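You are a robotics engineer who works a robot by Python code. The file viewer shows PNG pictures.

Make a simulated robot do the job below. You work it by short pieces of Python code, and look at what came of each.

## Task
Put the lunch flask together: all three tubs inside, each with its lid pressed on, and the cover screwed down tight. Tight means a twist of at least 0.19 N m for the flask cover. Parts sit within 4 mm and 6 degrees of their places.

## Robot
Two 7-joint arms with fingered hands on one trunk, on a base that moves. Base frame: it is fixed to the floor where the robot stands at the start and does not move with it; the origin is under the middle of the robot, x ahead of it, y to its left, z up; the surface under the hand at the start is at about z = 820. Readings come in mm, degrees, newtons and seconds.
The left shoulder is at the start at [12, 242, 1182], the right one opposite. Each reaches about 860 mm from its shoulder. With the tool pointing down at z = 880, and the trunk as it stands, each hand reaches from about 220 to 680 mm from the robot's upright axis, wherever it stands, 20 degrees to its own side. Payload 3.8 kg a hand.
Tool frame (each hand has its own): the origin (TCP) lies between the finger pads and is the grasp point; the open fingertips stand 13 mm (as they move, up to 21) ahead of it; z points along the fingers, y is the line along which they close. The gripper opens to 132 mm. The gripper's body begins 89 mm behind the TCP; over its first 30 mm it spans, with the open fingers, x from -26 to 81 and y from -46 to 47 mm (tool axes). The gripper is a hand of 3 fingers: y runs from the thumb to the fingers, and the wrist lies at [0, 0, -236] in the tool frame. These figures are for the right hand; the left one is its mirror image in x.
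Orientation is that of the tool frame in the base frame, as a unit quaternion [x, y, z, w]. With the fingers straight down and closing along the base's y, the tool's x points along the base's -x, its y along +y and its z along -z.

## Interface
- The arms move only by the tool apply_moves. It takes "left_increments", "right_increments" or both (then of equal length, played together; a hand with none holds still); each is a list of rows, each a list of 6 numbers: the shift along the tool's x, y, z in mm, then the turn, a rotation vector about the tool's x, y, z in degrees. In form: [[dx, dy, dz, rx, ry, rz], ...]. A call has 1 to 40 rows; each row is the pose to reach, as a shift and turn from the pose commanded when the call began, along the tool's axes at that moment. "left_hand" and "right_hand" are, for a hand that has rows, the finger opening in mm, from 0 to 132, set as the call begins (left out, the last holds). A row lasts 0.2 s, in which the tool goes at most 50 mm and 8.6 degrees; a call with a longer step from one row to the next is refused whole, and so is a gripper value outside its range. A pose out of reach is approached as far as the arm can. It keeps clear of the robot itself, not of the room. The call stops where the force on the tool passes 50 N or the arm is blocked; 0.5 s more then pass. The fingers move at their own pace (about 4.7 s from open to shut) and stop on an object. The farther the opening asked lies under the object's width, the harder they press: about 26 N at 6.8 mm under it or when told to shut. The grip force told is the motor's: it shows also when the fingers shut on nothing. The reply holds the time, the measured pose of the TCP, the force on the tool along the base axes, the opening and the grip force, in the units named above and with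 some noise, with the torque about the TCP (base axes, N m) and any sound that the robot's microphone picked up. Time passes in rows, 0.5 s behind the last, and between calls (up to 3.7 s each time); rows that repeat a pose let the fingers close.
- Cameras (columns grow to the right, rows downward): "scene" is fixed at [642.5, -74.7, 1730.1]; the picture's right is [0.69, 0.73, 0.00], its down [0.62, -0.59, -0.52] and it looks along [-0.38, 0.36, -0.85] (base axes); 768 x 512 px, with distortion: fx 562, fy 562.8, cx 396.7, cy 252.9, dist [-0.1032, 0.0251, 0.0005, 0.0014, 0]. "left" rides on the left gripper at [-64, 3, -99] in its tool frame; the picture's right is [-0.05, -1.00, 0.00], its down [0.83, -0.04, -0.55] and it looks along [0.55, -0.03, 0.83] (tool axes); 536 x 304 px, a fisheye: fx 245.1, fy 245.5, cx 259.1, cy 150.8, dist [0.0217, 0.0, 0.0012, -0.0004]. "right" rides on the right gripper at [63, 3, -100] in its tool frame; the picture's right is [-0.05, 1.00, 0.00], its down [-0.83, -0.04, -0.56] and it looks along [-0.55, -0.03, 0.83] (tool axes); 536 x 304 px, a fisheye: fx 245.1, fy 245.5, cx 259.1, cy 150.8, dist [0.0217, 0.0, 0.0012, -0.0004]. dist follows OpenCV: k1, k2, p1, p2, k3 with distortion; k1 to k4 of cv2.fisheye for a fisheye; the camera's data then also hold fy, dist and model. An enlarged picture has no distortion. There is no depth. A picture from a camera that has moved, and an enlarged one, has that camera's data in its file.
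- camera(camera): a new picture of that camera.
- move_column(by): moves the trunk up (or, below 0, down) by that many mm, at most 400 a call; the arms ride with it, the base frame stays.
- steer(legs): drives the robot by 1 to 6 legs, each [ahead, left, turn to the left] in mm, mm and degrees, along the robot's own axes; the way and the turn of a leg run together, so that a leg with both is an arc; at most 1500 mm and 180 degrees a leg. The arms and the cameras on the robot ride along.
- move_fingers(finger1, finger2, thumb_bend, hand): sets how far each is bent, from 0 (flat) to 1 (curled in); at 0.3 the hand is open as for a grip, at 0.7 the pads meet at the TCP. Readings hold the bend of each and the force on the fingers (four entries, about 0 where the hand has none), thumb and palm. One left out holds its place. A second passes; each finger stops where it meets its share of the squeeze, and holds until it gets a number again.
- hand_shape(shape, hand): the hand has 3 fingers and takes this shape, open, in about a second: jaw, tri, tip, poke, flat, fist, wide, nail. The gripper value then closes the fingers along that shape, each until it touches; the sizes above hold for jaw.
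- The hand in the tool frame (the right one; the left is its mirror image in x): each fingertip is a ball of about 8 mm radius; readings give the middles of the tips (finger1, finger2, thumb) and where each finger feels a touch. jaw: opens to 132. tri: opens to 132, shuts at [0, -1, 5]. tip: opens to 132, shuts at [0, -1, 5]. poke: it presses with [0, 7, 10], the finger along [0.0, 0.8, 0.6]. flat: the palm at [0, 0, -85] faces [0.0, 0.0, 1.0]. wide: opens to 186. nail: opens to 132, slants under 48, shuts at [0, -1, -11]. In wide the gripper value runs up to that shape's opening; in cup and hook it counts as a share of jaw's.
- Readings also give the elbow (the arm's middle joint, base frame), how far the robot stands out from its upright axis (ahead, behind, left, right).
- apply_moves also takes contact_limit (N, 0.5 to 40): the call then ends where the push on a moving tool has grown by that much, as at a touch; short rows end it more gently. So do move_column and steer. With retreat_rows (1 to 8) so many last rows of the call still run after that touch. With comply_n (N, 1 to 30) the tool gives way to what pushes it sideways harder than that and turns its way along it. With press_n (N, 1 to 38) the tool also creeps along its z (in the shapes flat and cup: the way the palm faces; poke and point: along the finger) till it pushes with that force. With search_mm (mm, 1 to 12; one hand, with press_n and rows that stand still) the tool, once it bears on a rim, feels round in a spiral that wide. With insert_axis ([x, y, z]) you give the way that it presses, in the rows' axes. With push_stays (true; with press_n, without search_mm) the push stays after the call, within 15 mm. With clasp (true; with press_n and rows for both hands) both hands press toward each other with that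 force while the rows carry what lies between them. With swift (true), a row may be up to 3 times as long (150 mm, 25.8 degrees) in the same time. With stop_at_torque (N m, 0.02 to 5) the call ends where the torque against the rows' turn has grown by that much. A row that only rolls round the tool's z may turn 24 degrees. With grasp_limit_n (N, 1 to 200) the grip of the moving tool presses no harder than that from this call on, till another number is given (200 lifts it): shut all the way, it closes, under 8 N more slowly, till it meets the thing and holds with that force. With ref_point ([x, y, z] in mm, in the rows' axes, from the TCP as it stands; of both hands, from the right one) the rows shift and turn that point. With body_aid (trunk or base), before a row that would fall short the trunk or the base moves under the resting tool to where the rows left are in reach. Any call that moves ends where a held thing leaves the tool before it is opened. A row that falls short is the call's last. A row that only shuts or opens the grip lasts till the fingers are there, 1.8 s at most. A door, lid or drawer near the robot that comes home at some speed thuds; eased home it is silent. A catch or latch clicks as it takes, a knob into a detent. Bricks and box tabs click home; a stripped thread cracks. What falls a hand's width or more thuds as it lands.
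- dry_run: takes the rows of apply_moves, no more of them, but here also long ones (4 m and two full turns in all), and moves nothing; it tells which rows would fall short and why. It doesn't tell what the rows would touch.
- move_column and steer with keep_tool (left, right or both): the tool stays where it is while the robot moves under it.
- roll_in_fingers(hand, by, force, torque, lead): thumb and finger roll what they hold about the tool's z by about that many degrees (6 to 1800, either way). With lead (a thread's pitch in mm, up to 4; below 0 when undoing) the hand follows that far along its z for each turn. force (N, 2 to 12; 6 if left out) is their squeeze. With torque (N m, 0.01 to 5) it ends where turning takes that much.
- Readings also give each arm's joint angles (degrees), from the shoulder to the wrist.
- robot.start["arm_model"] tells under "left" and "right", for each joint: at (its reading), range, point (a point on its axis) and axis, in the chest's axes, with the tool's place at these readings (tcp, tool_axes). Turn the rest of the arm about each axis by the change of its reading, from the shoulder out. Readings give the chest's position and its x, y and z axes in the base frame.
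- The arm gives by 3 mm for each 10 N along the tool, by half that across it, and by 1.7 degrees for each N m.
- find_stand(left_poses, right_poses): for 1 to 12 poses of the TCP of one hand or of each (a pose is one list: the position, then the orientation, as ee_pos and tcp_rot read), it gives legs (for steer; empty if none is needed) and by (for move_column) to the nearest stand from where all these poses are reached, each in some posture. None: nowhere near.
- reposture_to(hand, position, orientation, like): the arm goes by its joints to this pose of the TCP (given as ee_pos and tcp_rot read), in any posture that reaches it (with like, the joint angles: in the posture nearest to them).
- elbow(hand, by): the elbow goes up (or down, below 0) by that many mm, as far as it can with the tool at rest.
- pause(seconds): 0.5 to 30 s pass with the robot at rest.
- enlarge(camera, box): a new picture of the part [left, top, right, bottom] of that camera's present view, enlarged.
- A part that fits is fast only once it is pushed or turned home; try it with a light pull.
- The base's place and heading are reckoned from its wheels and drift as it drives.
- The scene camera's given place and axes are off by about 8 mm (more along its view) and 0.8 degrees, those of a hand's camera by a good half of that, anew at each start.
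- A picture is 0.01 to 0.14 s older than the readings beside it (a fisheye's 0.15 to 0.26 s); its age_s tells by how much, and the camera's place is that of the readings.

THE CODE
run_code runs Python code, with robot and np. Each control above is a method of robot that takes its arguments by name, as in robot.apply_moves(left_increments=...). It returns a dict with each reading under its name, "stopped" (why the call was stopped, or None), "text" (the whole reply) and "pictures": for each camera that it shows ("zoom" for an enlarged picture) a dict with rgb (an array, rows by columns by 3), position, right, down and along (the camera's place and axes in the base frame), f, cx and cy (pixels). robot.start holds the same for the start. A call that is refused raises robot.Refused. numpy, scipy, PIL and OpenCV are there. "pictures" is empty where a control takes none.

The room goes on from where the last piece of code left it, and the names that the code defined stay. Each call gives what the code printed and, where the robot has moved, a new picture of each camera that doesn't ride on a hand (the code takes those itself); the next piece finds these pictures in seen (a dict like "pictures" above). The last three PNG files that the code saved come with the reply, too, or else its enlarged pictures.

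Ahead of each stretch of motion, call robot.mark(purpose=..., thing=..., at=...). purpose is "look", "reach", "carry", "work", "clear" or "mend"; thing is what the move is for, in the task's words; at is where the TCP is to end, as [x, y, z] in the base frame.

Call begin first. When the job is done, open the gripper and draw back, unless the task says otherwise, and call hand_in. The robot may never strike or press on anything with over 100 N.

Request:
begin()

```text
The code runs in /workdir/runs/start0.
time: 0.0
left_ee_pos: [285.9, 375.0, 1119.2]
left_tcp_rot: [0.0, 1.0, 0.0, 0.0]
left_force: [0.1, -0.1, 1.2]
left_ft_torque: [-0.04, -0.03, 0.01]
left_gripper_width: 131.9
left_gripper_force: 0.0
left_shape: jaw
left_bend: [0.3, 0.3, 0.3]
left_finger forces: [0.0, 0.0, 0.0, 0.1, 0.0, 0.1]
left_fingertips: [[-11.4, 74.4, 5.4], [11.9, 74.1, 4.5], [-0.2, -75.1, 3.9]]
left_joint angles: [29.0, 119.0, -4.4, 122.5, -56.5, 89.6, -55.6]
left_elbow: [26.3, 523.7, 1341.6]
right_ee_pos: [370.4, 30.4, 1062.1]
right_tcp_rot: [-0.001, 1.0, 0.0, 0.0]
right_force: [-0.7, -1.0, 0.1]
right_ft_torque: [0.0, 0.0, 0.0]
right_gripper_width: 132.0
right_gripper_force: 0.0
right_shape: jaw
right_bend: [0.3, 0.3, 0.3]
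right_finger forces: [0.1, 0.0, 0.0, 0.0, 0.0, 0.1]
right_fingertips: [[12.6, 74.2, 4.8], [-11.6, 74.1, 4.8], [0.0, -74.6, 4.0]]
right_joint angles: [96.0, 28.6, -57.9, 99.4, 94.7, -104.6, 1.1]
right_elbow: [346.8, -257.8, 1221.2]
trunk travel left (down, up): [-482.0, 0.0]
robot x, y, heading: [-2.1, 0.7, -0.0]
stands out: [426.0, 280.0, 603.0, 324.0]
chest position: [-16.9, 0.6, 1183.1]
chest axes: [[0.9927, 0.0, -0.121], [0.0, 1.0, 0.0], [0.121, 0.0, 0.9927]]
at 0 s; pictures: scene
```

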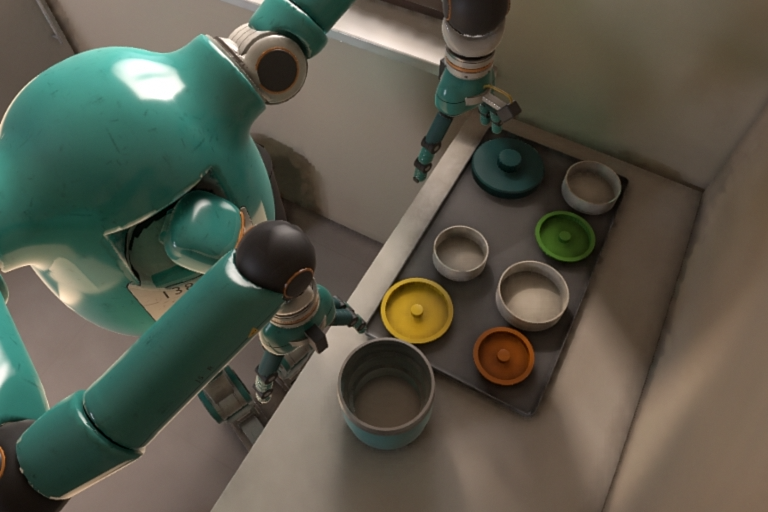

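```python
import cv2, json
from PIL import Image
print(robot.start.keys())
print({k:(v if k!='rgb' else v.shape) for k,v in robot.start['pictures']['scene'].items()})
print(robot.start['arm_model'])
z=robot.enlarge(camera='scene', box=[320,110,660,460])
print({k:(v if k!='rgb' else v.shape) for k,v in z['pictures']['zoom'].items()})
Image.fromarray(z['pictures']['zoom']['rgb']).save('z.png')
for c in ['left','right']:
    r=robot.camera(camera=c)
    print({k:(v if k!='rgb' else v.shape) for k,v in r['pictures'][c].items()})
    Image.fromarray(r['pictures'][c]['rgb']).resize((1072,608),Image.LANCZOS).save(c+'.png')
    globals()['p0_'+c]=r['pictures'][c]
```

```text
dict_keys(['stopped', 'text', 'time', 'left_ee_pos', 'left_tcp_rot', 'left_force', 'left_ft_torque', 'left_gripper_width', 'left_gripper_force', 'left_shape', 'left_bend', 'left_finger forces', 'left_fingertips', 'left_joint angles', 'left_elbow', 'right_ee_pos', 'right_tcp_rot', 'right_force', 'right_ft_torque', 'right_gripper_width', 'right_gripper_force', 'right_shape', 'right_bend', 'right_finger forces', 'right_fingertips', 'right_joint angles', 'right_elbow', 'trunk travel left (down, up)', 'robot x, y, heading', 'stands out', 'chest position', 'chest axes', 'pictures', 'arm_model'])
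{'position': array([ 642.5,  -74.7, 1730.1]), 'right': array([0.6874, 0.7263, 0.    ]), 'down': array([ 0.6189, -0.5858, -0.5232]), 'along': array([-0.38  ,  0.3596, -0.8522]), 'f': 562.0, 'cx': 396.7, 'cy': 252.9, 'fy': 562.8, 'dist': array([-0.1032,  0.0251,  0.0005,  0.0014,  0.    ]), 'model': 'radial', 'age_s': 0.054, 'rgb': (512, 768, 3)}
{'left': {'at': [28.96, 119.02, -4.37, 122.5, -56.54, 89.6, -55.58], 'range': [[-66.0, 170.0], [-23.0, 147.0], [-147.0, 147.0], [2.0, 144.0], [-164.0, 164.0], [-115.0, 115.0], [-172.0, 172.0]], 'point': [[20.0, 173.9, 0.0], [29.9, 242.2, 2.4], [20.3, 327.5, 47.0], [24.8, 523.3, 162.9], [114.8, 489.7, 189.6], [280.6, 375.3, 208.4], [287.3, 375.4, 153.8]], 'axis': [[0.0, -0.9553, -0.2955], [0.875, -0.1431, 0.4625], [0.0993, -0.882, -0.4606], [0.4058, 0.4586, -0.7906], [-0.8196, 0.5654, -0.0928], [0.5612, 0.8248, 0.069], [-0.1213, -0.0006, 0.9926]], 'slides': [False, False, False, False, False, False, False], 'tcp': [309.3, 375.5, -26.2], 'tool_axes': [[-0.9926, 0.0002, -0.1213], [0.0001, 1.0, 0.0006], [0.1213, 0.0006, -0.9926]]}, 'right': {'at': [96.01, 28.64, -57.86, 99.42, 94.74, -104.59, 1.14], 'range': [[-66.0, 170.0], [-23.0, 147.0], [-147.0, 147.0], [2.0, 144.0], [-164.0, 164.0], [-115.0, 115.0], [-172.0, 172.0]], 'point': [[20.0, -173.9, 0.0], [40.3, -236.3, 21.5], [134.6, -251.7, 36.7], [357.8, -259.4, 80.2], [382.1, -167.3, 109.7], [372.1, 28.5, 159.9], [378.7, 28.5, 105.3]], 'axis': [[0.0, -0.9553, 0.2955], [0.1047, -0.2939, -0.9501], [0.9747, -0.1594, 0.1567], [-0.1937, -0.2526, 0.948], [-0.0495, 0.9676, 0.2477], [0.9925, 0.0198, 0.1208], [0.1208, 0.0, -0.9927]], 'slides': [False, False, False, False, False, False, False], 'tcp': [400.7, 28.5, -74.8], 'tool_axes': [[-0.9927, 0.0001, -0.1208], [0.0001, 1.0, 0.0], [0.1208,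 0.0, -0.9927]]}}
{'position': array([ 642.5,  -74.7, 1730.1]), 'right': array([0.6874, 0.7263, 0.    ]), 'down': array([ 0.6189, -0.5858, -0.5232]), 'along': array([-0.38  ,  0.3596, -0.8522]), 'f': 797.5, 'cx': 246.1, 'cy': 208.3, 'age_s': 0.054, 'rgb': (512, 768, 3)}
{'position': array([ 348.4,  378.8, 1220. ]), 'right': array([ 5.100e-02, -9.987e-01, -5.000e-04]), 'down': array([-0.8304, -0.0427,  0.5555]), 'along': array([-0.5549, -0.028 , -0.8315]), 'f': 245.1, 'cx': 259.1, 'cy': 150.8, 'fy': 245.5, 'dist': array([ 0.0217,  0.    ,  0.0012, -0.0004]), 'model': 'fisheye', 'age_s': 0.213, 'rgb': (304, 536, 3)}
{'position': array([ 307.2,   31. , 1161.7]), 'right': array([5.310e-02, 9.985e-01, 2.000e-04]), 'down': array([ 0.8297, -0.0443,  0.5565]), 'along': array([ 0.5556, -0.0294, -0.8309]), 'f': 245.1, 'cx': 259.1, 'cy': 150.8, 'fy': 245.5, 'dist': array([ 0.0217,  0.    ,  0.0012, -0.0004]), 'model': 'fisheye', 'age_s': 0.19, 'rgb': (304, 536, 3)}
at 0 s; pictures: z.png, left.png, right.png
```

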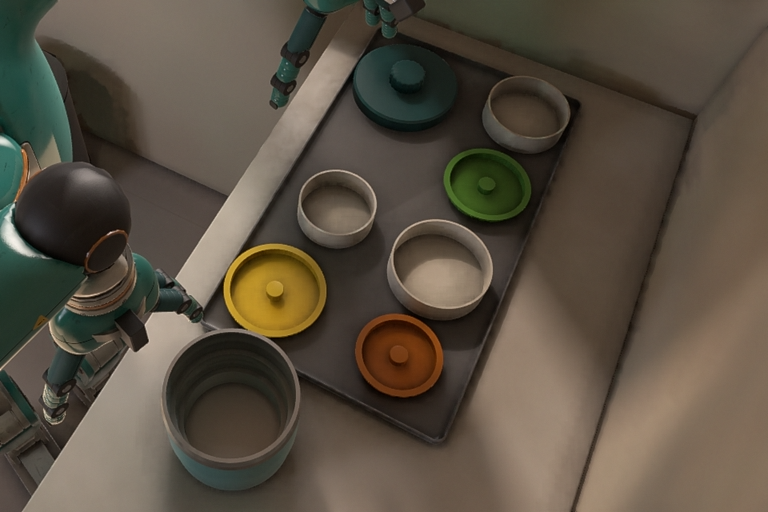

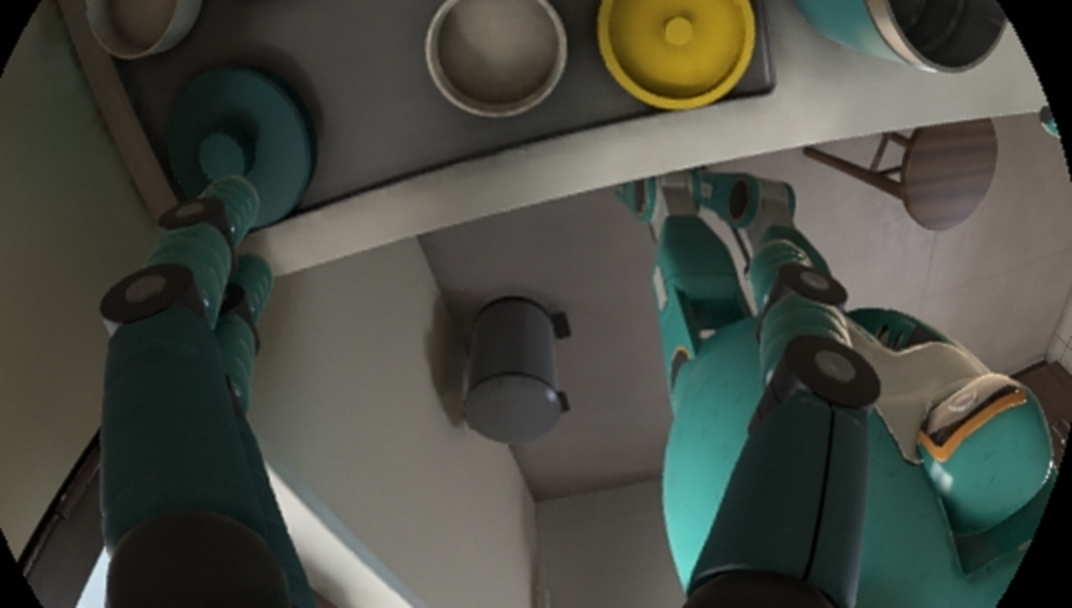

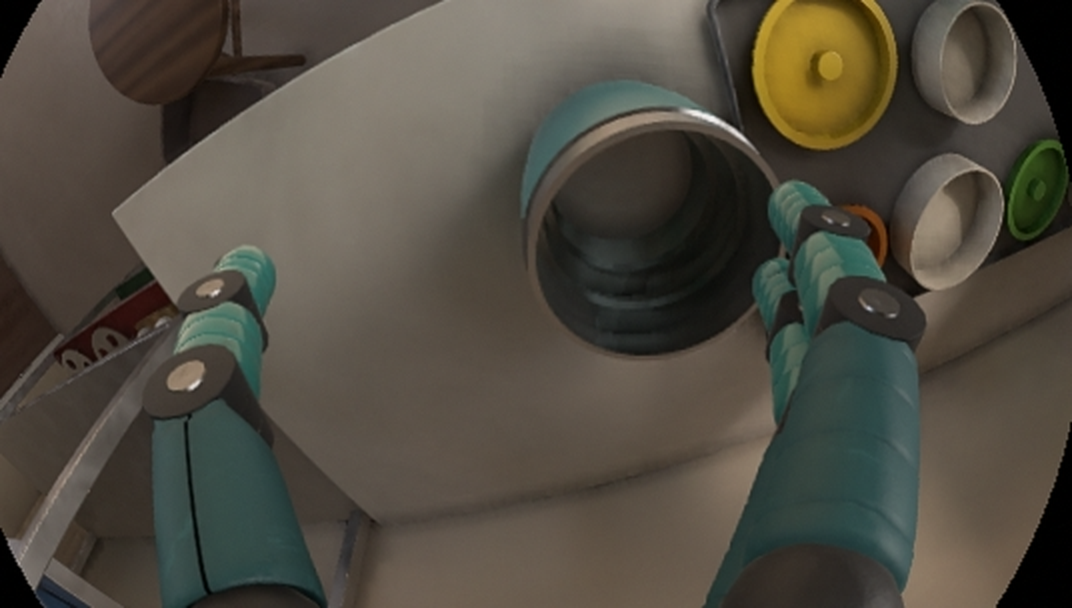

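```python
Z={}
def zoom(name,cam,box):
    z=robot.enlarge(camera=cam, box=box)['pictures']['zoom']
    Z[name]=z
    Image.fromarray(z['rgb']).save(name+'.png')
    return z
z=zoom('flask','scene',[300,330,480,450])
z=zoom('a','scene',[370,215,580,355])
z=zoom('b','scene',[455,125,665,265])
print({k:(v if k!='rgb' else v.shape) for k,v in z.items()})
```

```text
{'position': array([ 642.5,  -74.7, 1730.1]), 'right': array([0.6874, 0.7263, 0.    ]), 'down': array([ 0.6189, -0.5858, -0.5232]), 'along': array([-0.38  ,  0.3596, -0.8522]), 'f': 1987.8, 'cx': -206.6, 'cy': 466.6, 'age_s': 0.054, 'rgb': (512, 768, 3)}
at 0 s; pictures: flask.png, a.png, b.png
```

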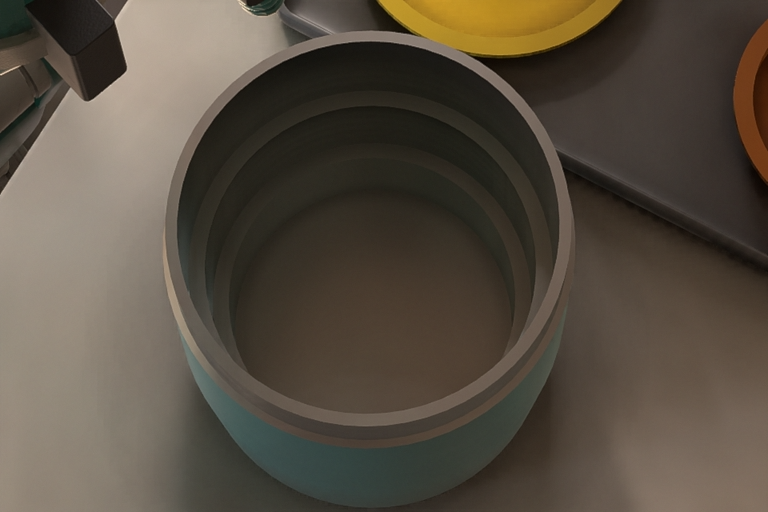

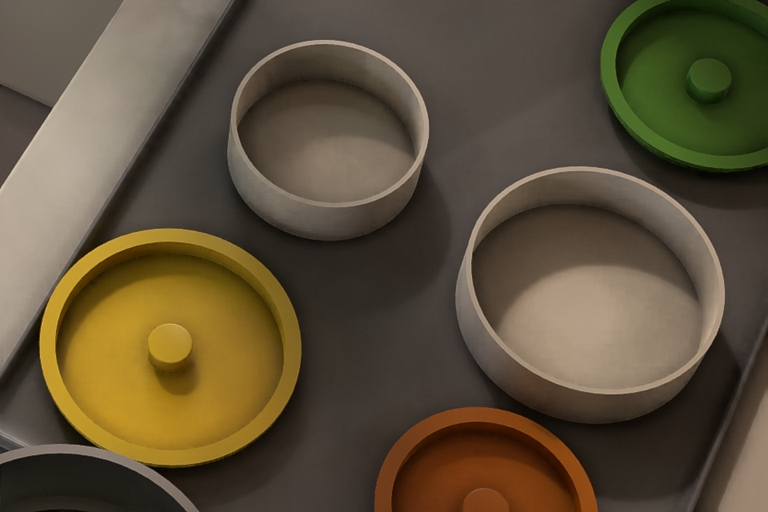

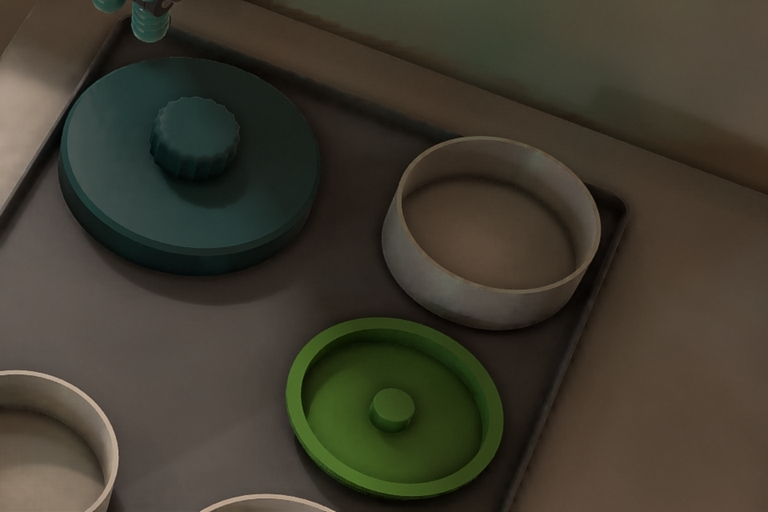

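```python
from scipy.spatial.transform import Rotation as Rot
from scipy.optimize import least_squares
from scipy.ndimage import map_coordinates, gaussian_filter
def camR(c): return np.array([c['right'],c['down'],c['along']],float)
def proj(c,P):
    P=np.atleast_2d(np.array(P,float)); q=(P-np.array(c['position']))@camR(c).T
    x=q[:,0]/q[:,2]; y=q[:,1]/q[:,2]; m=c.get('model'); fy=c.get('fy',c['f'])
    if m=='fisheye':
        r=np.hypot(q[:,0],q[:,1]); th=np.arctan2(r,q[:,2]); k=c['dist']
        td=th*(1+k[0]*th**2+k[1]*th**4+k[2]*th**6+k[3]*th**8)
        x=q[:,0]/np.maximum(r,1e-9)*td; y=q[:,1]/np.maximum(r,1e-9)*td
    elif m=='radial':
        k1,k2,p1,p2,k3=c['dist']; r2=x*x+y*y; s=1+k1*r2+k2*r2**2+k3*r2**3
        x,y=x*s+2*p1*x*y+p2*(r2+2*x*x), y*s+p1*(r2+2*y*y)+2*p2*x*y
    return np.c_[c['f']*x+c['cx'],fy*y+c['cy']]
def ray(c,uv):
    uv=np.atleast_2d(np.array(uv,float)); m=c.get('model'); fy=c.get('fy',c['f'])
    x=(uv[:,0]-c['cx'])/c['f']; y=(uv[:,1]-c['cy'])/fy
    if m=='fisheye':
        td=np.hypot(x,y); th=td.copy(); k=c['dist']
        for i in range(20): th=td/(1+k[0]*th**2+k[1]*th**4+k[2]*th**6+k[3]*th**8)
        s=np.sin(th)/np.maximum(td,1e-9); d=np.c_[x*s,y*s,np.cos(th)]
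    elif m=='radial':
        K=np.array([[c['f'],0,c['cx']],[0,fy,c['cy']],[0,0,1]])
        p=cv2.undistortPoints(uv.reshape(-1,1,2),K,np.array(c['dist'])).reshape(-1,2); d=np.c_[p,np.ones(len(p))]
    else: d=np.c_[x,y,np.ones(len(x))]
    d=d@camR(c); return d/np.linalg.norm(d,axis=1)[:,None]
def onz(c,uv,z):
    d=ray(c,uv); o=np.array(c['position'],float); return o+d*((z-o[2])/d[:,2])[:,None]
S0=robot.start['pictures']['scene']
cen={'tubS':(461,252),'tubL':(532,295),'tubM':(591,187),'yel':(417,310),'grn':(565,236),'org':(503,355),'cov':(508,166),'fl':(387,392)}
for k,v in cen.items():
    print(k,onz(S0,v,840).round(0))
    w=66 if k!='fl' else 96
    z=robot.enlarge(camera='scene', box=[v[0]-w,v[1]-w*2//3,v[0]+w,v[1]+w*2//3])['pictures']['zoom']; Z[k]=z
def gam(im,g=0.7): return (255*(im/255.)**g).astype(np.uint8)
Image.fromarray(np.vstack([np.hstack([gam(Z[k]['rgb']) for k in r]) for r in [['tubS','tubM'],['tubL','fl']]])).save('t.png')
Image.fromarray(np.vstack([np.hstack([gam(Z[k]['rgb']) for k in r]) for r in [['org','grn'],['yel','cov']]])).save('l.png')
```

```text
tubS [[326. 389. 840.]]
tubL [[476. 416. 840.]]
tubM [[403. 695. 840.]]
yel [[355. 246. 840.]]
grn [[439. 560. 840.]]
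org [[515. 292. 840.]]
cov [[251. 613. 840.]]
fl [[427. 108. 840.]]
at 0 s; pictures: t.png, l.png
```

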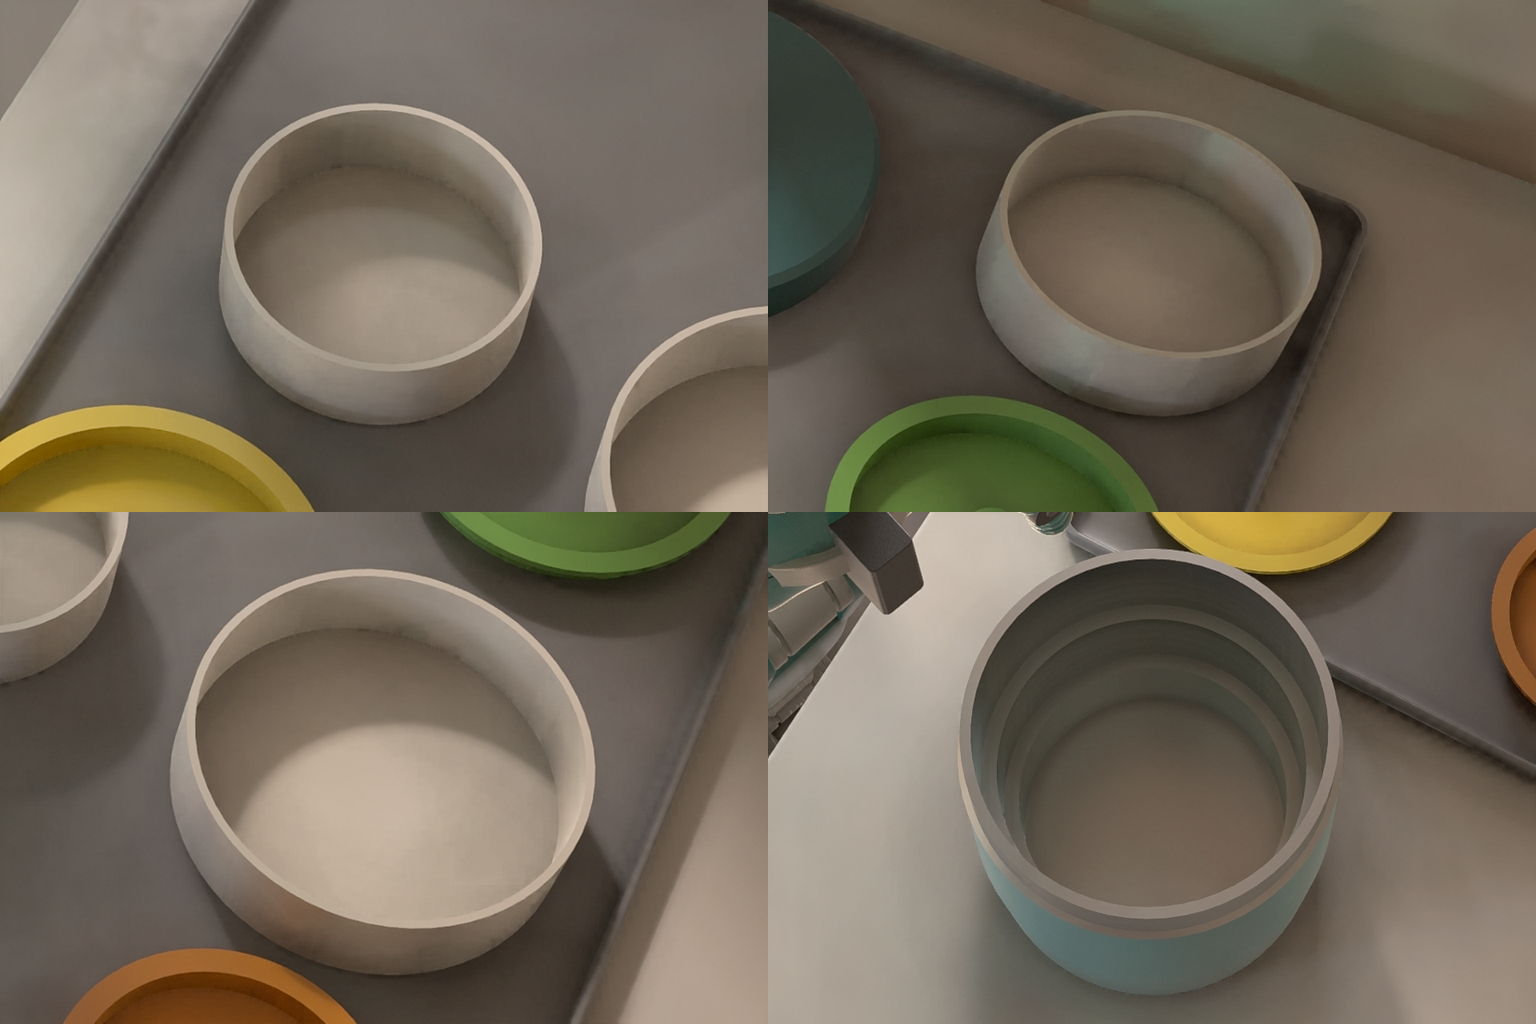

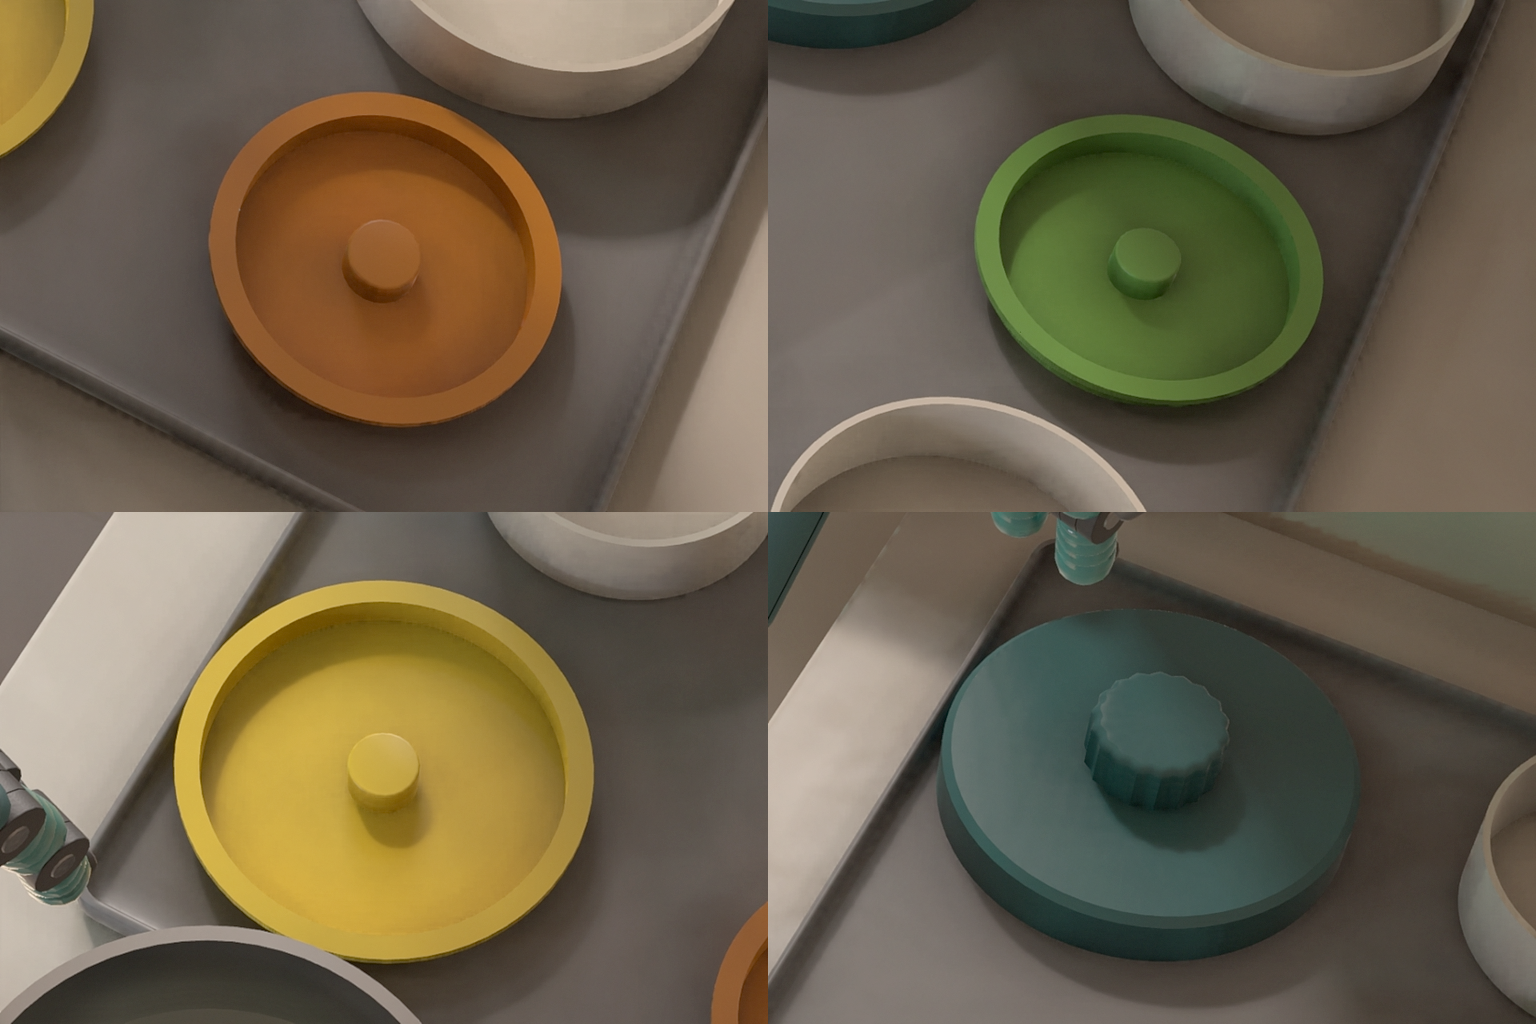

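```python
def circ(p,a):
    return np.c_[p[0]+p[3]*np.cos(a),p[1]+p[3]*np.sin(a),np.full(len(a),p[2])]
def fitc(c,uv,z):
    P=onz(c,uv,z)[:,:2]
    A=np.c_[2*P,np.ones(len(P))]; s=np.linalg.lstsq(A,(P**2).sum(1),rcond=None)[0]
    x0=[s[0],s[1],np.sqrt(s[2]+s[0]**2+s[1]**2)]
    r=least_squares(lambda q:np.hypot(P[:,0]-q[0],P[:,1]-q[1])-q[2],x0,loss='cauchy',f_scale=0.25)
    return np.array([r.x[0],r.x[1],z,r.x[2]]),r.fun
def edges(c,p,w=4,a=None,sig=1.0,minmag=1.5):
    if a is None: a=np.linspace(0,2*np.pi,120,endpoint=False)
    im=gaussian_filter(c['rgb'].astype(float),(sig,sig,0))
    u=proj(c,circ(p,a)); t=proj(c,circ(p,a+1e-3))-u; t/=np.linalg.norm(t,axis=1)[:,None]; n=np.c_[t[:,1],-t[:,0]]
    s=np.arange(-w-0.5,w+0.51,0.25); out=[]
    H,W=im.shape[:2]
    for ui,ni in zip(u,n):
        pts=ui+s[:,None]*ni
        if pts.min()<1 or pts[:,0].max()>W-2 or pts[:,1].max()>H-2: continue
        v=np.stack([map_coordinates(im[...,k],[pts[:,1],pts[:,0]],order=1) for k in range(3)],1)
        g=np.linalg.norm(v[4:]-v[:-4],axis=1); i=g.argmax()
        if i==0 or i==len(g)-1 or g[i]<minmag: continue
        lo,hi=max(0,i-3),min(len(g),i+4); ww=np.maximum(g[lo:hi]-0.7*g[i],0)
        out.append(ui+(s[2:-2][lo:hi]*ww).sum()/ww.sum()*ni)
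    return np.array(out)
def refine(c,uv,z,ws=(4,2.5),a=None):
    p,_=fitc(c,uv,z)
    for w in ws:
        e=edges(c,p,w,a); p,res=fitc(c,e,z)
    return p,e[np.abs(res)<0.5],np.median(np.abs(res))
def draw(c,ps,g=0.7,sc=1):
    im=gam(c['rgb'],g).copy()
    if sc!=1: im=cv2.resize(im,None,fx=sc,fy=sc,interpolation=cv2.INTER_CUBIC)
    for p in ps:
        for u in proj(c,circ(p,np.linspace(0,2*np.pi,90))):
            if np.all(np.abs(u)<5000): cv2.circle(im,(int(round((u[0]+.5)*sc-.5)),int(round((u[1]+.5)*sc-.5))),1,(255,0,0),-1)
    return im
init={'tubS':([(225,225),(378,103),(542,245),(385,371)],860),
'tubM':([(1001-768,205),(1135-768,110),(1321-768,255),(1190-768,358)],860),
'tubL':([(187,735-512),(365,569-512),(595,770-512),(420,928-512)],860),
'fl':([(960-768,730-512),(1150-768,548-512),(1340-768,730-512),(1150-768,918-512)],940),
'org':([(210,245),(370,92),(562,270),(395,423)],838),
'grn':([(976-768,240),(1128-768,114),(1323-768,272),(1170-768,400)],838),
'yel':([(175,770-512),(380,580-512),(594,772-512),(390,959-512)],838),
'cov':([(951-768,745-512),(1140-768,612-512),(1353-768,775-512),(1165-768,915-512)],845)}
C={};E={}
for k,(uv,z) in init.items():
    C[k],E[k],m=refine(Z[k],uv,z); print(k,C[k].round(1),len(E[k]),round(m,2))
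Image.fromarray(np.vstack([np.hstack([draw(Z[k],[C[k]]) for k in r]) for r in [['tubS','tubM'],['tubL','fl']]])).save('t.png')
# hand camera enlargements
for nm,cam,box in [('R_fl','right',[215,25,455,185]),('R_tray','right',[340,0,536,150]),('L_a','left',[200,0,390,110]),('L_cov','left',[30,0,210,120]),('L_fl','left',[380,0,520,80])]:
    Z[nm]=robot.enlarge(camera=cam, box=box)['pictures']['zoom']; print(nm,Z[nm]['rgb'].shape,Z[nm]['f'],Z[nm]['cx'],Z[nm]['cy'],Z[nm]['along'])
Image.fromarray(np.vstack([np.hstack([gam(Z[k]['rgb']) for k in r]) for r in [['R_fl','R_tray'],['L_a','L_cov']]])).save('h.png')
```

```text
tubS [327.9 385.  860.   49.9] 119 0.04
tubM [403.7 691.8 860.   55.9] 116 0.05
tubL [476.3 413.3 860.   61.9] 118 0.03
fl [439.2  96.2 940.   70.3] 112 0.04
org [515.1 294.3 838.   51.5] 119 0.03
grn [437.8 563.4 838.   57.5] 117 0.05
yel [353.5 247.7 838.   63.5] 113 0.07
cov [249.6 614.6 845.   72. ] 98 0.06
R_fl (536, 536, 3) 402.8 79.8 378.4 [ 0.5556 -0.0294 -0.8309]
R_tray (536, 536, 3) 250.3 -1.1 536.7 [ 0.5556 -0.0294 -0.8309]
L_a (536, 536, 3) 559.0 156.3 533.2 [-0.5549 -0.028  -0.8315]
L_cov (536, 536, 3) 384.2 614.3 494.2 [-0.5549 -0.028  -0.8315]
L_fl (536, 536, 3) 294.0 -94.8 630.4 [-0.5549 -0.028  -0.8315]
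at 0 s; pictures: t.png, h.png
```

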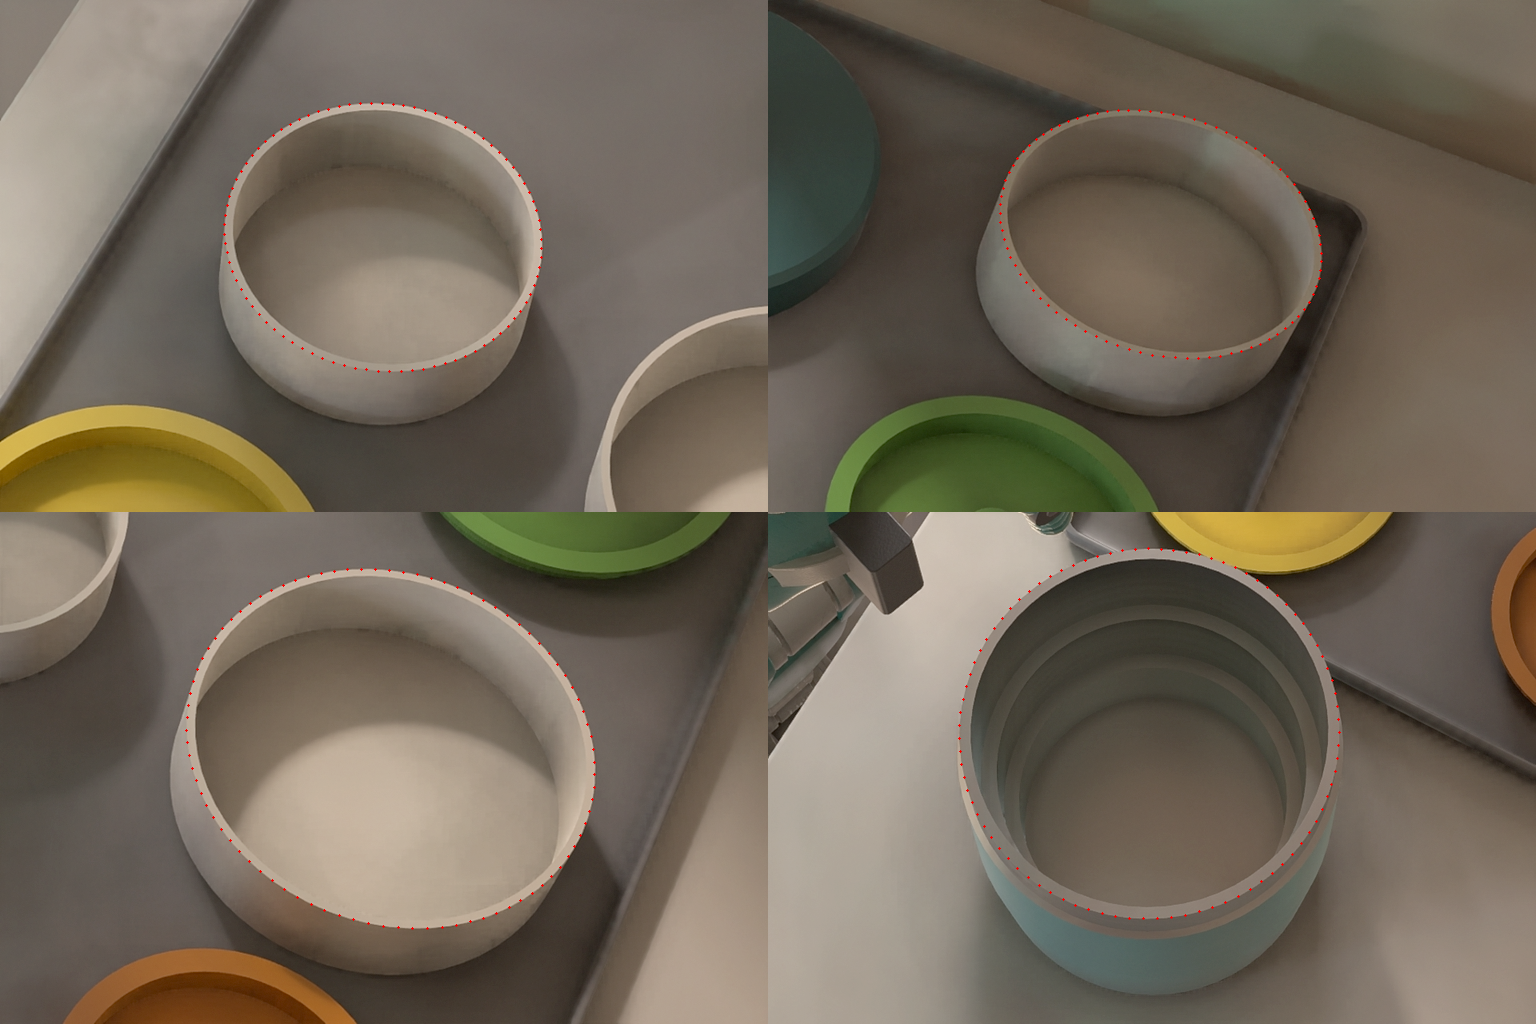

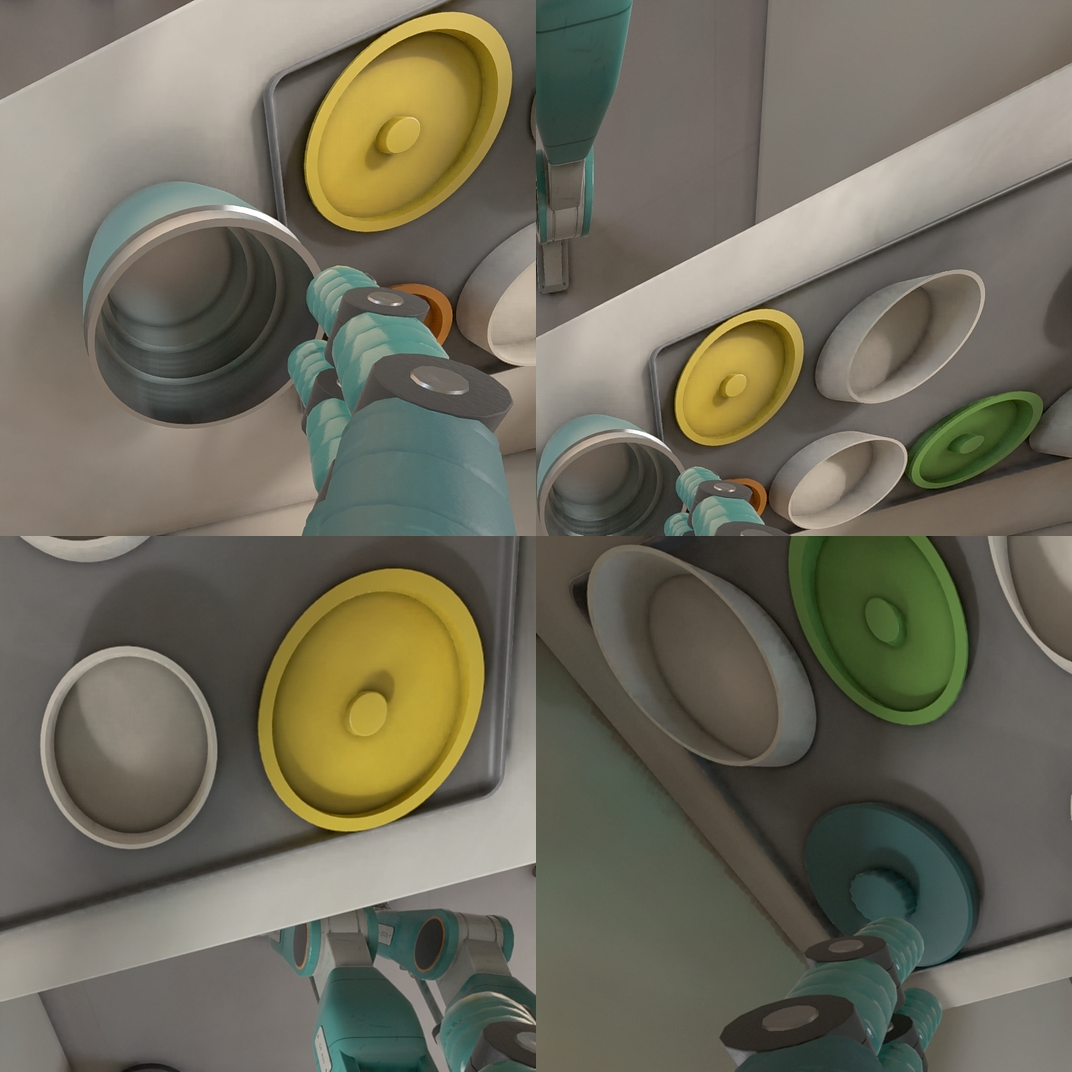

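```python
OBS=[]
for k in init: OBS.append(('scene',Z[k],k,E[k]))
hi=[('right','R_fl','yel',[(305,165),(450,12),(512,70),(365,231)],838),
('right','R_fl','fl',[(88,325),(200,218),(190,428),(312,265)],940),
('right','R_tray','tubS',[(848-536,380),(968-536,269),(985-536,290),(870-536,403),(905-536,299)],860),
('right','R_tray','grn',[(911-536,475),(930-536,489),(1025-536,392),(1042-536,405)],838),
('right','R_tray','tubL',[(790-536,510),(820-536,528),(907-536,455),(880-536,440)],860),
('left','L_a','tubS',[(40,748-536),(125,646-536),(217,745-536),(130,849-536)],860),
('left','L_a','yel',[(259,725-536),(395,569-536),(485,670-536),(355,831-536)],838),
('left','L_cov','tubM',[(588-536,590-536),(628-536,545-536),(785-536,720-536),(745-536,766-536)],860),
('left','L_cov','grn',[(789-536,560-536),(912-536,725-536),(968-536,650-536),(830-536,670-536)],838)]
ims={}
for cam,nm,k,uv,z in hi:
    p,e,m=refine(Z[nm],uv,z,ws=(3,2,1.5)); print(cam,k,p.round(1),len(e),round(m,2))
    OBS.append((cam,Z[nm],k,e)); ims.setdefault(nm,[]).append(p)
Image.fromarray(np.vstack([np.hstack([draw(Z[k],ims[k]) for k in r]) for r in [['R_fl','R_tray'],['L_a','L_cov']]])).save('h.png')
D={c:np.zeros(6) for c in ['scene','left','right']}
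def corr(c,d):
    if isinstance(d,str): d=D[d]
    R=camR(c); u,_,vt=np.linalg.svd(R); R=u@vt; o=dict(c); o['position']=np.array(c['position'])+d[:3]@R
    R2=Rot.from_rotvec(np.radians(d[3:])).as_matrix().T@R
    o['right'],o['down'],o['along']=R2; return o
SAME=[('tubS','tubM'),('tubS','tubL'),('org','grn'),('org','yel')]
EXTRA=[]
def bundle(verbose=True):
    keys=sorted({o[2] for o in OBS}); cams=list(D)
    x0=np.r_[np.concatenate([D[c] for c in cams]),np.concatenate([C[k] for k in keys]),np.zeros(0)]
    def un(x): return {c:x[6*i:6*i+6] for i,c in enumerate(cams)},{k:x[18+4*i:22+4*i] for i,k in enumerate(keys)}
    def f(x,det=False):
        d,cc=un(x); r=[]
        for cam,pic,k,e in OBS:
            e=e[::2]
            P=onz(corr(pic,d[cam]),e,cc[k][2]); rr=np.hypot(P[:,0]-cc[k][0],P[:,1]-cc[k][1])-cc[k][3]
            if det: print(cam,k,len(e),np.sqrt((rr**2).mean()).round(2),end=' | ')
            r.append(rr/0.15*np.sqrt(4/len(e)))
        r.append(d['scene']/[5,5,8,.5,.5,.5])
        for c in ['left','right']: r.append(d[c]/[2.5,2.5,3,.3,.3,.3])
        for a,b in SAME: r.append([(cc[a][2]-cc[b][2])/0.3])
        for g in EXTRA: r.append(np.atleast_1d(g(d,cc)))
        return np.concatenate(r)
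    s=least_squares(f,x0); d,cc=un(s.x); sd,sc=un(np.sqrt(np.diag(np.linalg.inv(s.jac.T@s.jac))))
    D.update(d); C.update(cc)
    if verbose:
        f(s.x,True); print('\ncost',s.cost)
        for c in cams: print(c,d[c].round(2),sd[c].round(2))
        for k in keys: print(k,cc[k].round(1),sc[k].round(1))
bundle()
```

```text
right yel [334.2 252.5 838.   64.1] 115 0.18
right fl [430.7 101.7 940.   72.3] 94 0.11
right tubS [306.8 392.1 860.   49.1] 74 0.23
right grn [414.1 572.1 838.   58.3] 109 0.21
right tubL [454.5 420.  860.   62.5] 94 0.23
left tubS [319.4 393.2 860.   49.7] 120 0.03
left yel [346.  256.4 838.   63.3] 120 0.05
left tubM [392.9 699.5 860.   55.7] 110 0.05
left grn [428.  571.  838.   57.5] 83 0.1
code5:42: RuntimeWarning: invalid value encountered in sqrt
  s=least_squares(f,x0); d,cc=un(s.x); sd,sc=un(np.sqrt(np.diag(np.linalg.inv(s.jac.T@s.jac))))
scene tubS 60 0.54 | scene tubM 58 0.11 | scene tubL 59 0.15 | scene fl 56 0.1 | scene org 60 0.08 | scene grn 59 0.18 | scene yel 57 0.19 | scene cov 49 0.0 | right yel 58 0.28 | right fl 47 0.19 | right tubS 37 0.85 | right grn 55 0.31 | right tubL 47 0.25 | left tubS 60 0.32 | left yel 60 0.14 | left tubM 55 0.11 | left grn 42 0.18 | 
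cost 152.8094227019536
scene [-0.2  -3.49  9.14  0.34 -0.21 -0.31] [2.34 2.16 5.31 0.08 0.12 0.16]
left [ 3.46  3.75  0.94  0.1   0.02 -0.04] [2.21 1.89 1.98 0.14 0.11 0.16]
right [ 3.06  2.68  4.72 -0.44 -0.27  0.39] [2.08 1.92 1.92 0.06 0.11 0.15]
cov [ 6.3670e+02 -6.9600e+01  1.7241e+03  1.0000e-01] [7.8765656e+06           nan 4.7000000e+00           nan]
fl [432.2 100.2 948.9  69.2] [1.9 1.8 2.8 0.5]
grn [424.9 567.2 840.1  57.4] [2.3 3.4 3.5 0.5]
org [503.7 299.8 839.6  51.3] [2.3 2.  3.5 0.4]
tubL [464.1 418.2 861.1  61.8] [2.2 2.5 3.4 0.5]
tubM [389.9 695.8 861.5  55.8] [2.5 4.3 3.4 0.4]
tubS [316.7 389.5 861.6  49.3] [2.  2.3 3.4 0.4]
yel [343.2 252.7 839.1  63.3] [1.9 1.8 3.5 0.5]
at 0 s; pictures: h.png
```

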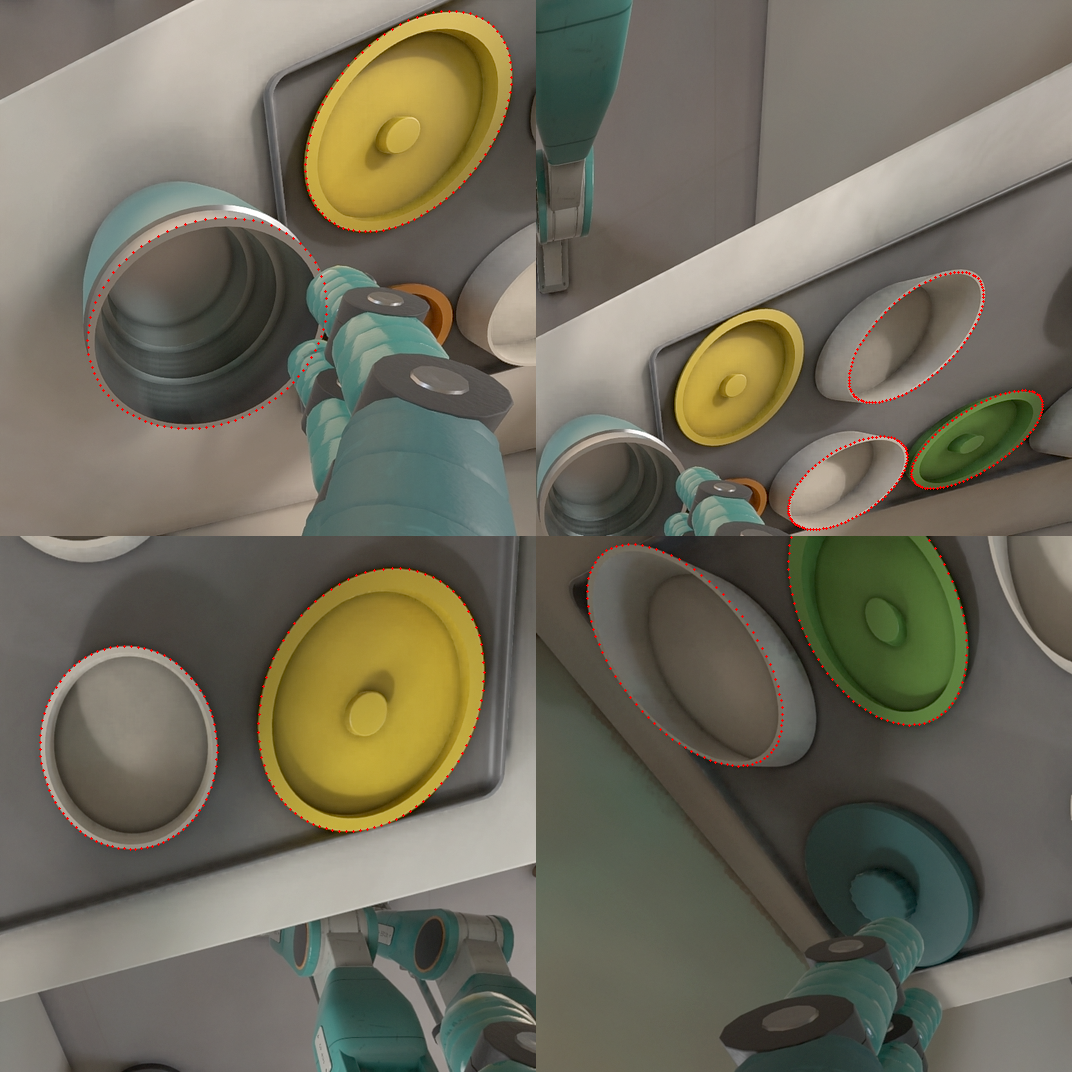

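```python
OBS=[o for o in OBS if not (o[1] is Z['R_tray'])]
C['cov']=np.array([238,619,845,72.])
def bundle(verbose=True):
    keys=sorted({o[2] for o in OBS}); cams=list(D)
    x0=np.r_[np.concatenate([D[c] for c in cams]),np.concatenate([C[k] for k in keys])]
    dist0=[np.linalg.norm(C[o[2]][:3]-o[1]['position']) for o in OBS]
    def un(x): return {c:x[6*i:6*i+6] for i,c in enumerate(cams)},{k:x[18+4*i:22+4*i] for i,k in enumerate(keys)}
    def f(x,det=False):
        d,cc=un(x); r=[]
        for (cam,pic,k,e),d0 in zip(OBS,dist0):
            e=e[::2]; pc=corr(pic,d[cam])
            P=onz(pc,e,cc[k][2]); rr=np.hypot(P[:,0]-cc[k][0],P[:,1]-cc[k][1])-cc[k][3]
            rr=rr*d0/np.linalg.norm(cc[k][:3]-pc['position'])
            if det: print(cam,k,len(e),np.sqrt((rr**2).mean()).round(2),end=' | ')
            r.append(rr/0.2*np.sqrt(4/len(e)))
        r.append(d['scene']/[5,5,8,.5,.5,.5])
        for c in ['left','right']: r.append(d[c]/[2.5,2.5,3,.3,.3,.3])
        for a,b in SAME:
            if a in cc and b in cc: r.append([(cc[a][2]-cc[b][2])/0.3])
        for g in EXTRA: r.append(np.atleast_1d(g(d,cc)))
        return np.concatenate(r)
    s=least_squares(f,x0); d,cc=un(s.x); sd,sc=un(np.sqrt(np.diag(np.linalg.inv(s.jac.T@s.jac))))
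    D.update(d); C.update(cc)
    if verbose:
        f(s.x,True); print('\ncost',s.cost)
        for c in cams: print(c,d[c].round(2),sd[c].round(2))
        for k in keys: print(k,cc[k].round(1),sc[k].round(1))
EXTRA[:]=[lambda d,cc:(cc['cov'][2]-847)/5]
np.set_printoptions(suppress=True,linewidth=160)
bundle()
def coax(c,xy,uv,z0,r0,fixr=False):
    def f(q):
        P=onz(c,uv,q[0]); return np.r_[np.hypot(P[:,0]-xy[0],P[:,1]-xy[1])-q[1],(q[1]-r0)*(10 if fixr else 1e-3)]
    s=least_squares(f,[z0,r0]); return s.x.round(1),s.fun[:-1].round(1)
sc=lambda k:corr(Z[k],'scene')
print('tubS bottom',coax(sc('tubS'),C['tubS'],[(385,424),(300,405),(470,398)],825,C['tubS'][3],True))
print('tubS inner',coax(sc('tubS'),C['tubS'],[(233,225),(378,110),(534,245),(385,364)],860,47))
print('tubS floor',coax(sc('tubS'),C['tubS'],[(365,166)],825,47.4,True))
print('tubL bottom',coax(sc('tubL'),C['tubL'],[(395,974-512)],825,C['tubL'][3],True))
print('yel inner',coax(sc('yel'),C['yel'],[(201,770-512),(380,601-512),(567,772-512),(385,935-512)],838,55))
print('yel floor',coax(sc('yel'),C['yel'],[(380,620-512)],828,55.5,True))
print('yel knob top',coax(sc('yel'),C['yel'],[(348,764-512),(383,733-512),(418,764-512),(383,795-512)],838,10))
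print('yel knob base',coax(sc('yel'),C['yel'],[(383,812-512)],828,10.5,True))
print('org knob top',coax(sc('org'),C['org'],[(347,254),(382,220),(420,256),(385,289)],838,10))
o=np.array([768,512])
for n,uv,z,r,fx in [('inner',[(971,730),(1150,559),(1329,730),(1150,907)],948,65,False),('step1 out',[(1150,604)],900,65,True),('step1 in',[(1150,619),(997,770),(1306,770)],900,59,False),('step2 out',[(1150,656)],870,59,True),('step2 in',[(1150,670),(1019,800),(1287,800)],870,53,False),('floor',[(1150,699)],830,53,True),('shoulder',[(1150,939),(957,750),(1344,750)],930,72,False),('bottom',[(1150,994)],820,72,True)]:
    print('fl',n,coax(sc('fl'),C['fl'],np.array(uv)-o,z,r,fx))
for n,uv,z,r,fx in [('knobtop',[(1090,718),(1160,673),(1230,725),(1160,772)],870,25,False),('knobbase',[(1155,808)],845,25,True),('edge',[(942,750),(1361,780),(1165,927)],843,75,False),('bottom',[(1165,961)],825,75,True)]:
    print('cov',n,coax(sc('cov'),C['cov'],np.array(uv)-o,z,r,fx))
a=robot.enlarge(camera='right', box=[395,15,435,50])['pictures']['zoom']['rgb']
b=robot.enlarge(camera='right', box=[495,65,536,125])['pictures']['zoom']['rgb']
c_=robot.enlarge(camera='scene', box=[535,216,595,256])['pictures']['zoom']['rgb']
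Image.fromarray(np.hstack([gam(a[:512]),gam(b[:512]),gam(c_)])).save('h.png')
Image.fromarray(gam(Z['L_fl']['rgb'])).save('f.png')
```

```text
scene tubS 60 0.07 | scene tubM 58 0.11 | scene tubL 59 0.06 | scene fl 56 0.09 | scene org 60 0.08 | scene grn 59 0.11 | scene yel 57 0.12 | scene cov 49 0.13 | right yel 58 0.16 | right fl 47 0.19 | left tubS 60 0.04 | left yel 60 0.12 | left tubM 55 0.14 | left grn 42 0.16 | 
cost 15.628478079319075
scene [ 0.78 -3.78 -2.14  0.22 -0.34 -0.28] [2.55 2.38 5.46 0.11 0.14 0.19]
left [ 0.34  3.02  1.05 -0.09  0.17  0.04] [2.23 1.93 2.09 0.17 0.13 0.19]
right [ 0.04  1.74  4.7  -0.33 -0.43  0.31] [2.1  1.98 1.97 0.15 0.19 0.2 ]
cov [237.7 617.8 847.   72.4] [3.5 4.8 5.  0.6]
fl [433.1  97.6 943.9  70.4] [2.  1.9 3.  0.6]
grn [425.4 572.5 832.2  58.3] [2.4 3.5 3.7 0.5]
org [505.8 300.5 832.1  52.2] [2.3 2.  3.7 0.4]
tubL [465.4 421.3 853.4  62.8] [2.3 2.6 3.6 0.5]
tubM [389.7 703.5 853.4  56.7] [2.6 4.5 3.6 0.5]
tubS [315.1 391.8 853.4  50.7] [2.1 2.4 3.6 0.4]
yel [342.4 252.5 832.1  64.4] [1.9 1.8 3.7 0.5]
tubS bottom (array([819.4,  50.7]), array([ 0.1,  0.2, -0.4]))
tubS inner (array([853.2,  48. ]), array([-0.2, -0. ,  0.2,  0. ]))
tubS floor (array([820.9,  47.4]), array([0.]))
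tubL bottom (array([819.4,  62.8]), array([-0.]))
yel inner (array([832.2,  56.4]), array([-0.4,  0.3, -0.1,  0.3]))
yel floor (array([821.8,  55.5]), array([0.]))
yel knob top (array([831.5,  10.6]), array([ 0.2, -0.1,  0. , -0.1]))
yel knob base (array([819.3,  10.5]), array([0.]))
org knob top (array([830.6,  10.9]), array([ 0.1,  0.1, -0.2, -0. ]))
fl inner (array([943. ,  66.4]), array([-0.3, -0. ,  0.3, -0. ]))
fl step1 out (array([900.3,  65. ]), array([0.]))
fl step1 in (array([896.5,  60.1]), array([ 0., -0.,  0.]))
fl step2 out (array([857.6,  59. ]), array([-0.]))
fl step2 in (array([853.7,  54.4]), array([-0. ,  0.2, -0.1]))
fl floor (array([821.9,  53. ]), array([0.]))
fl shoulder (array([925. ,  73.1]), array([-0. , -0.2,  0.2]))
fl bottom (array([832.3,  72. ]), array([0.]))
cov knobtop (array([865.7,  24.1]), array([ 1. , -0.7,  0.5, -0.8]))
cov knobbase (array([848.3,  25. ]), array([0.]))
cov edge (array([844.4,  75.4]), array([-0.1,  0. ,  0. ]))
cov bottom (array([824.4,  75. ]), array([0.]))
at 0 s; pictures: h.png, f.png
```

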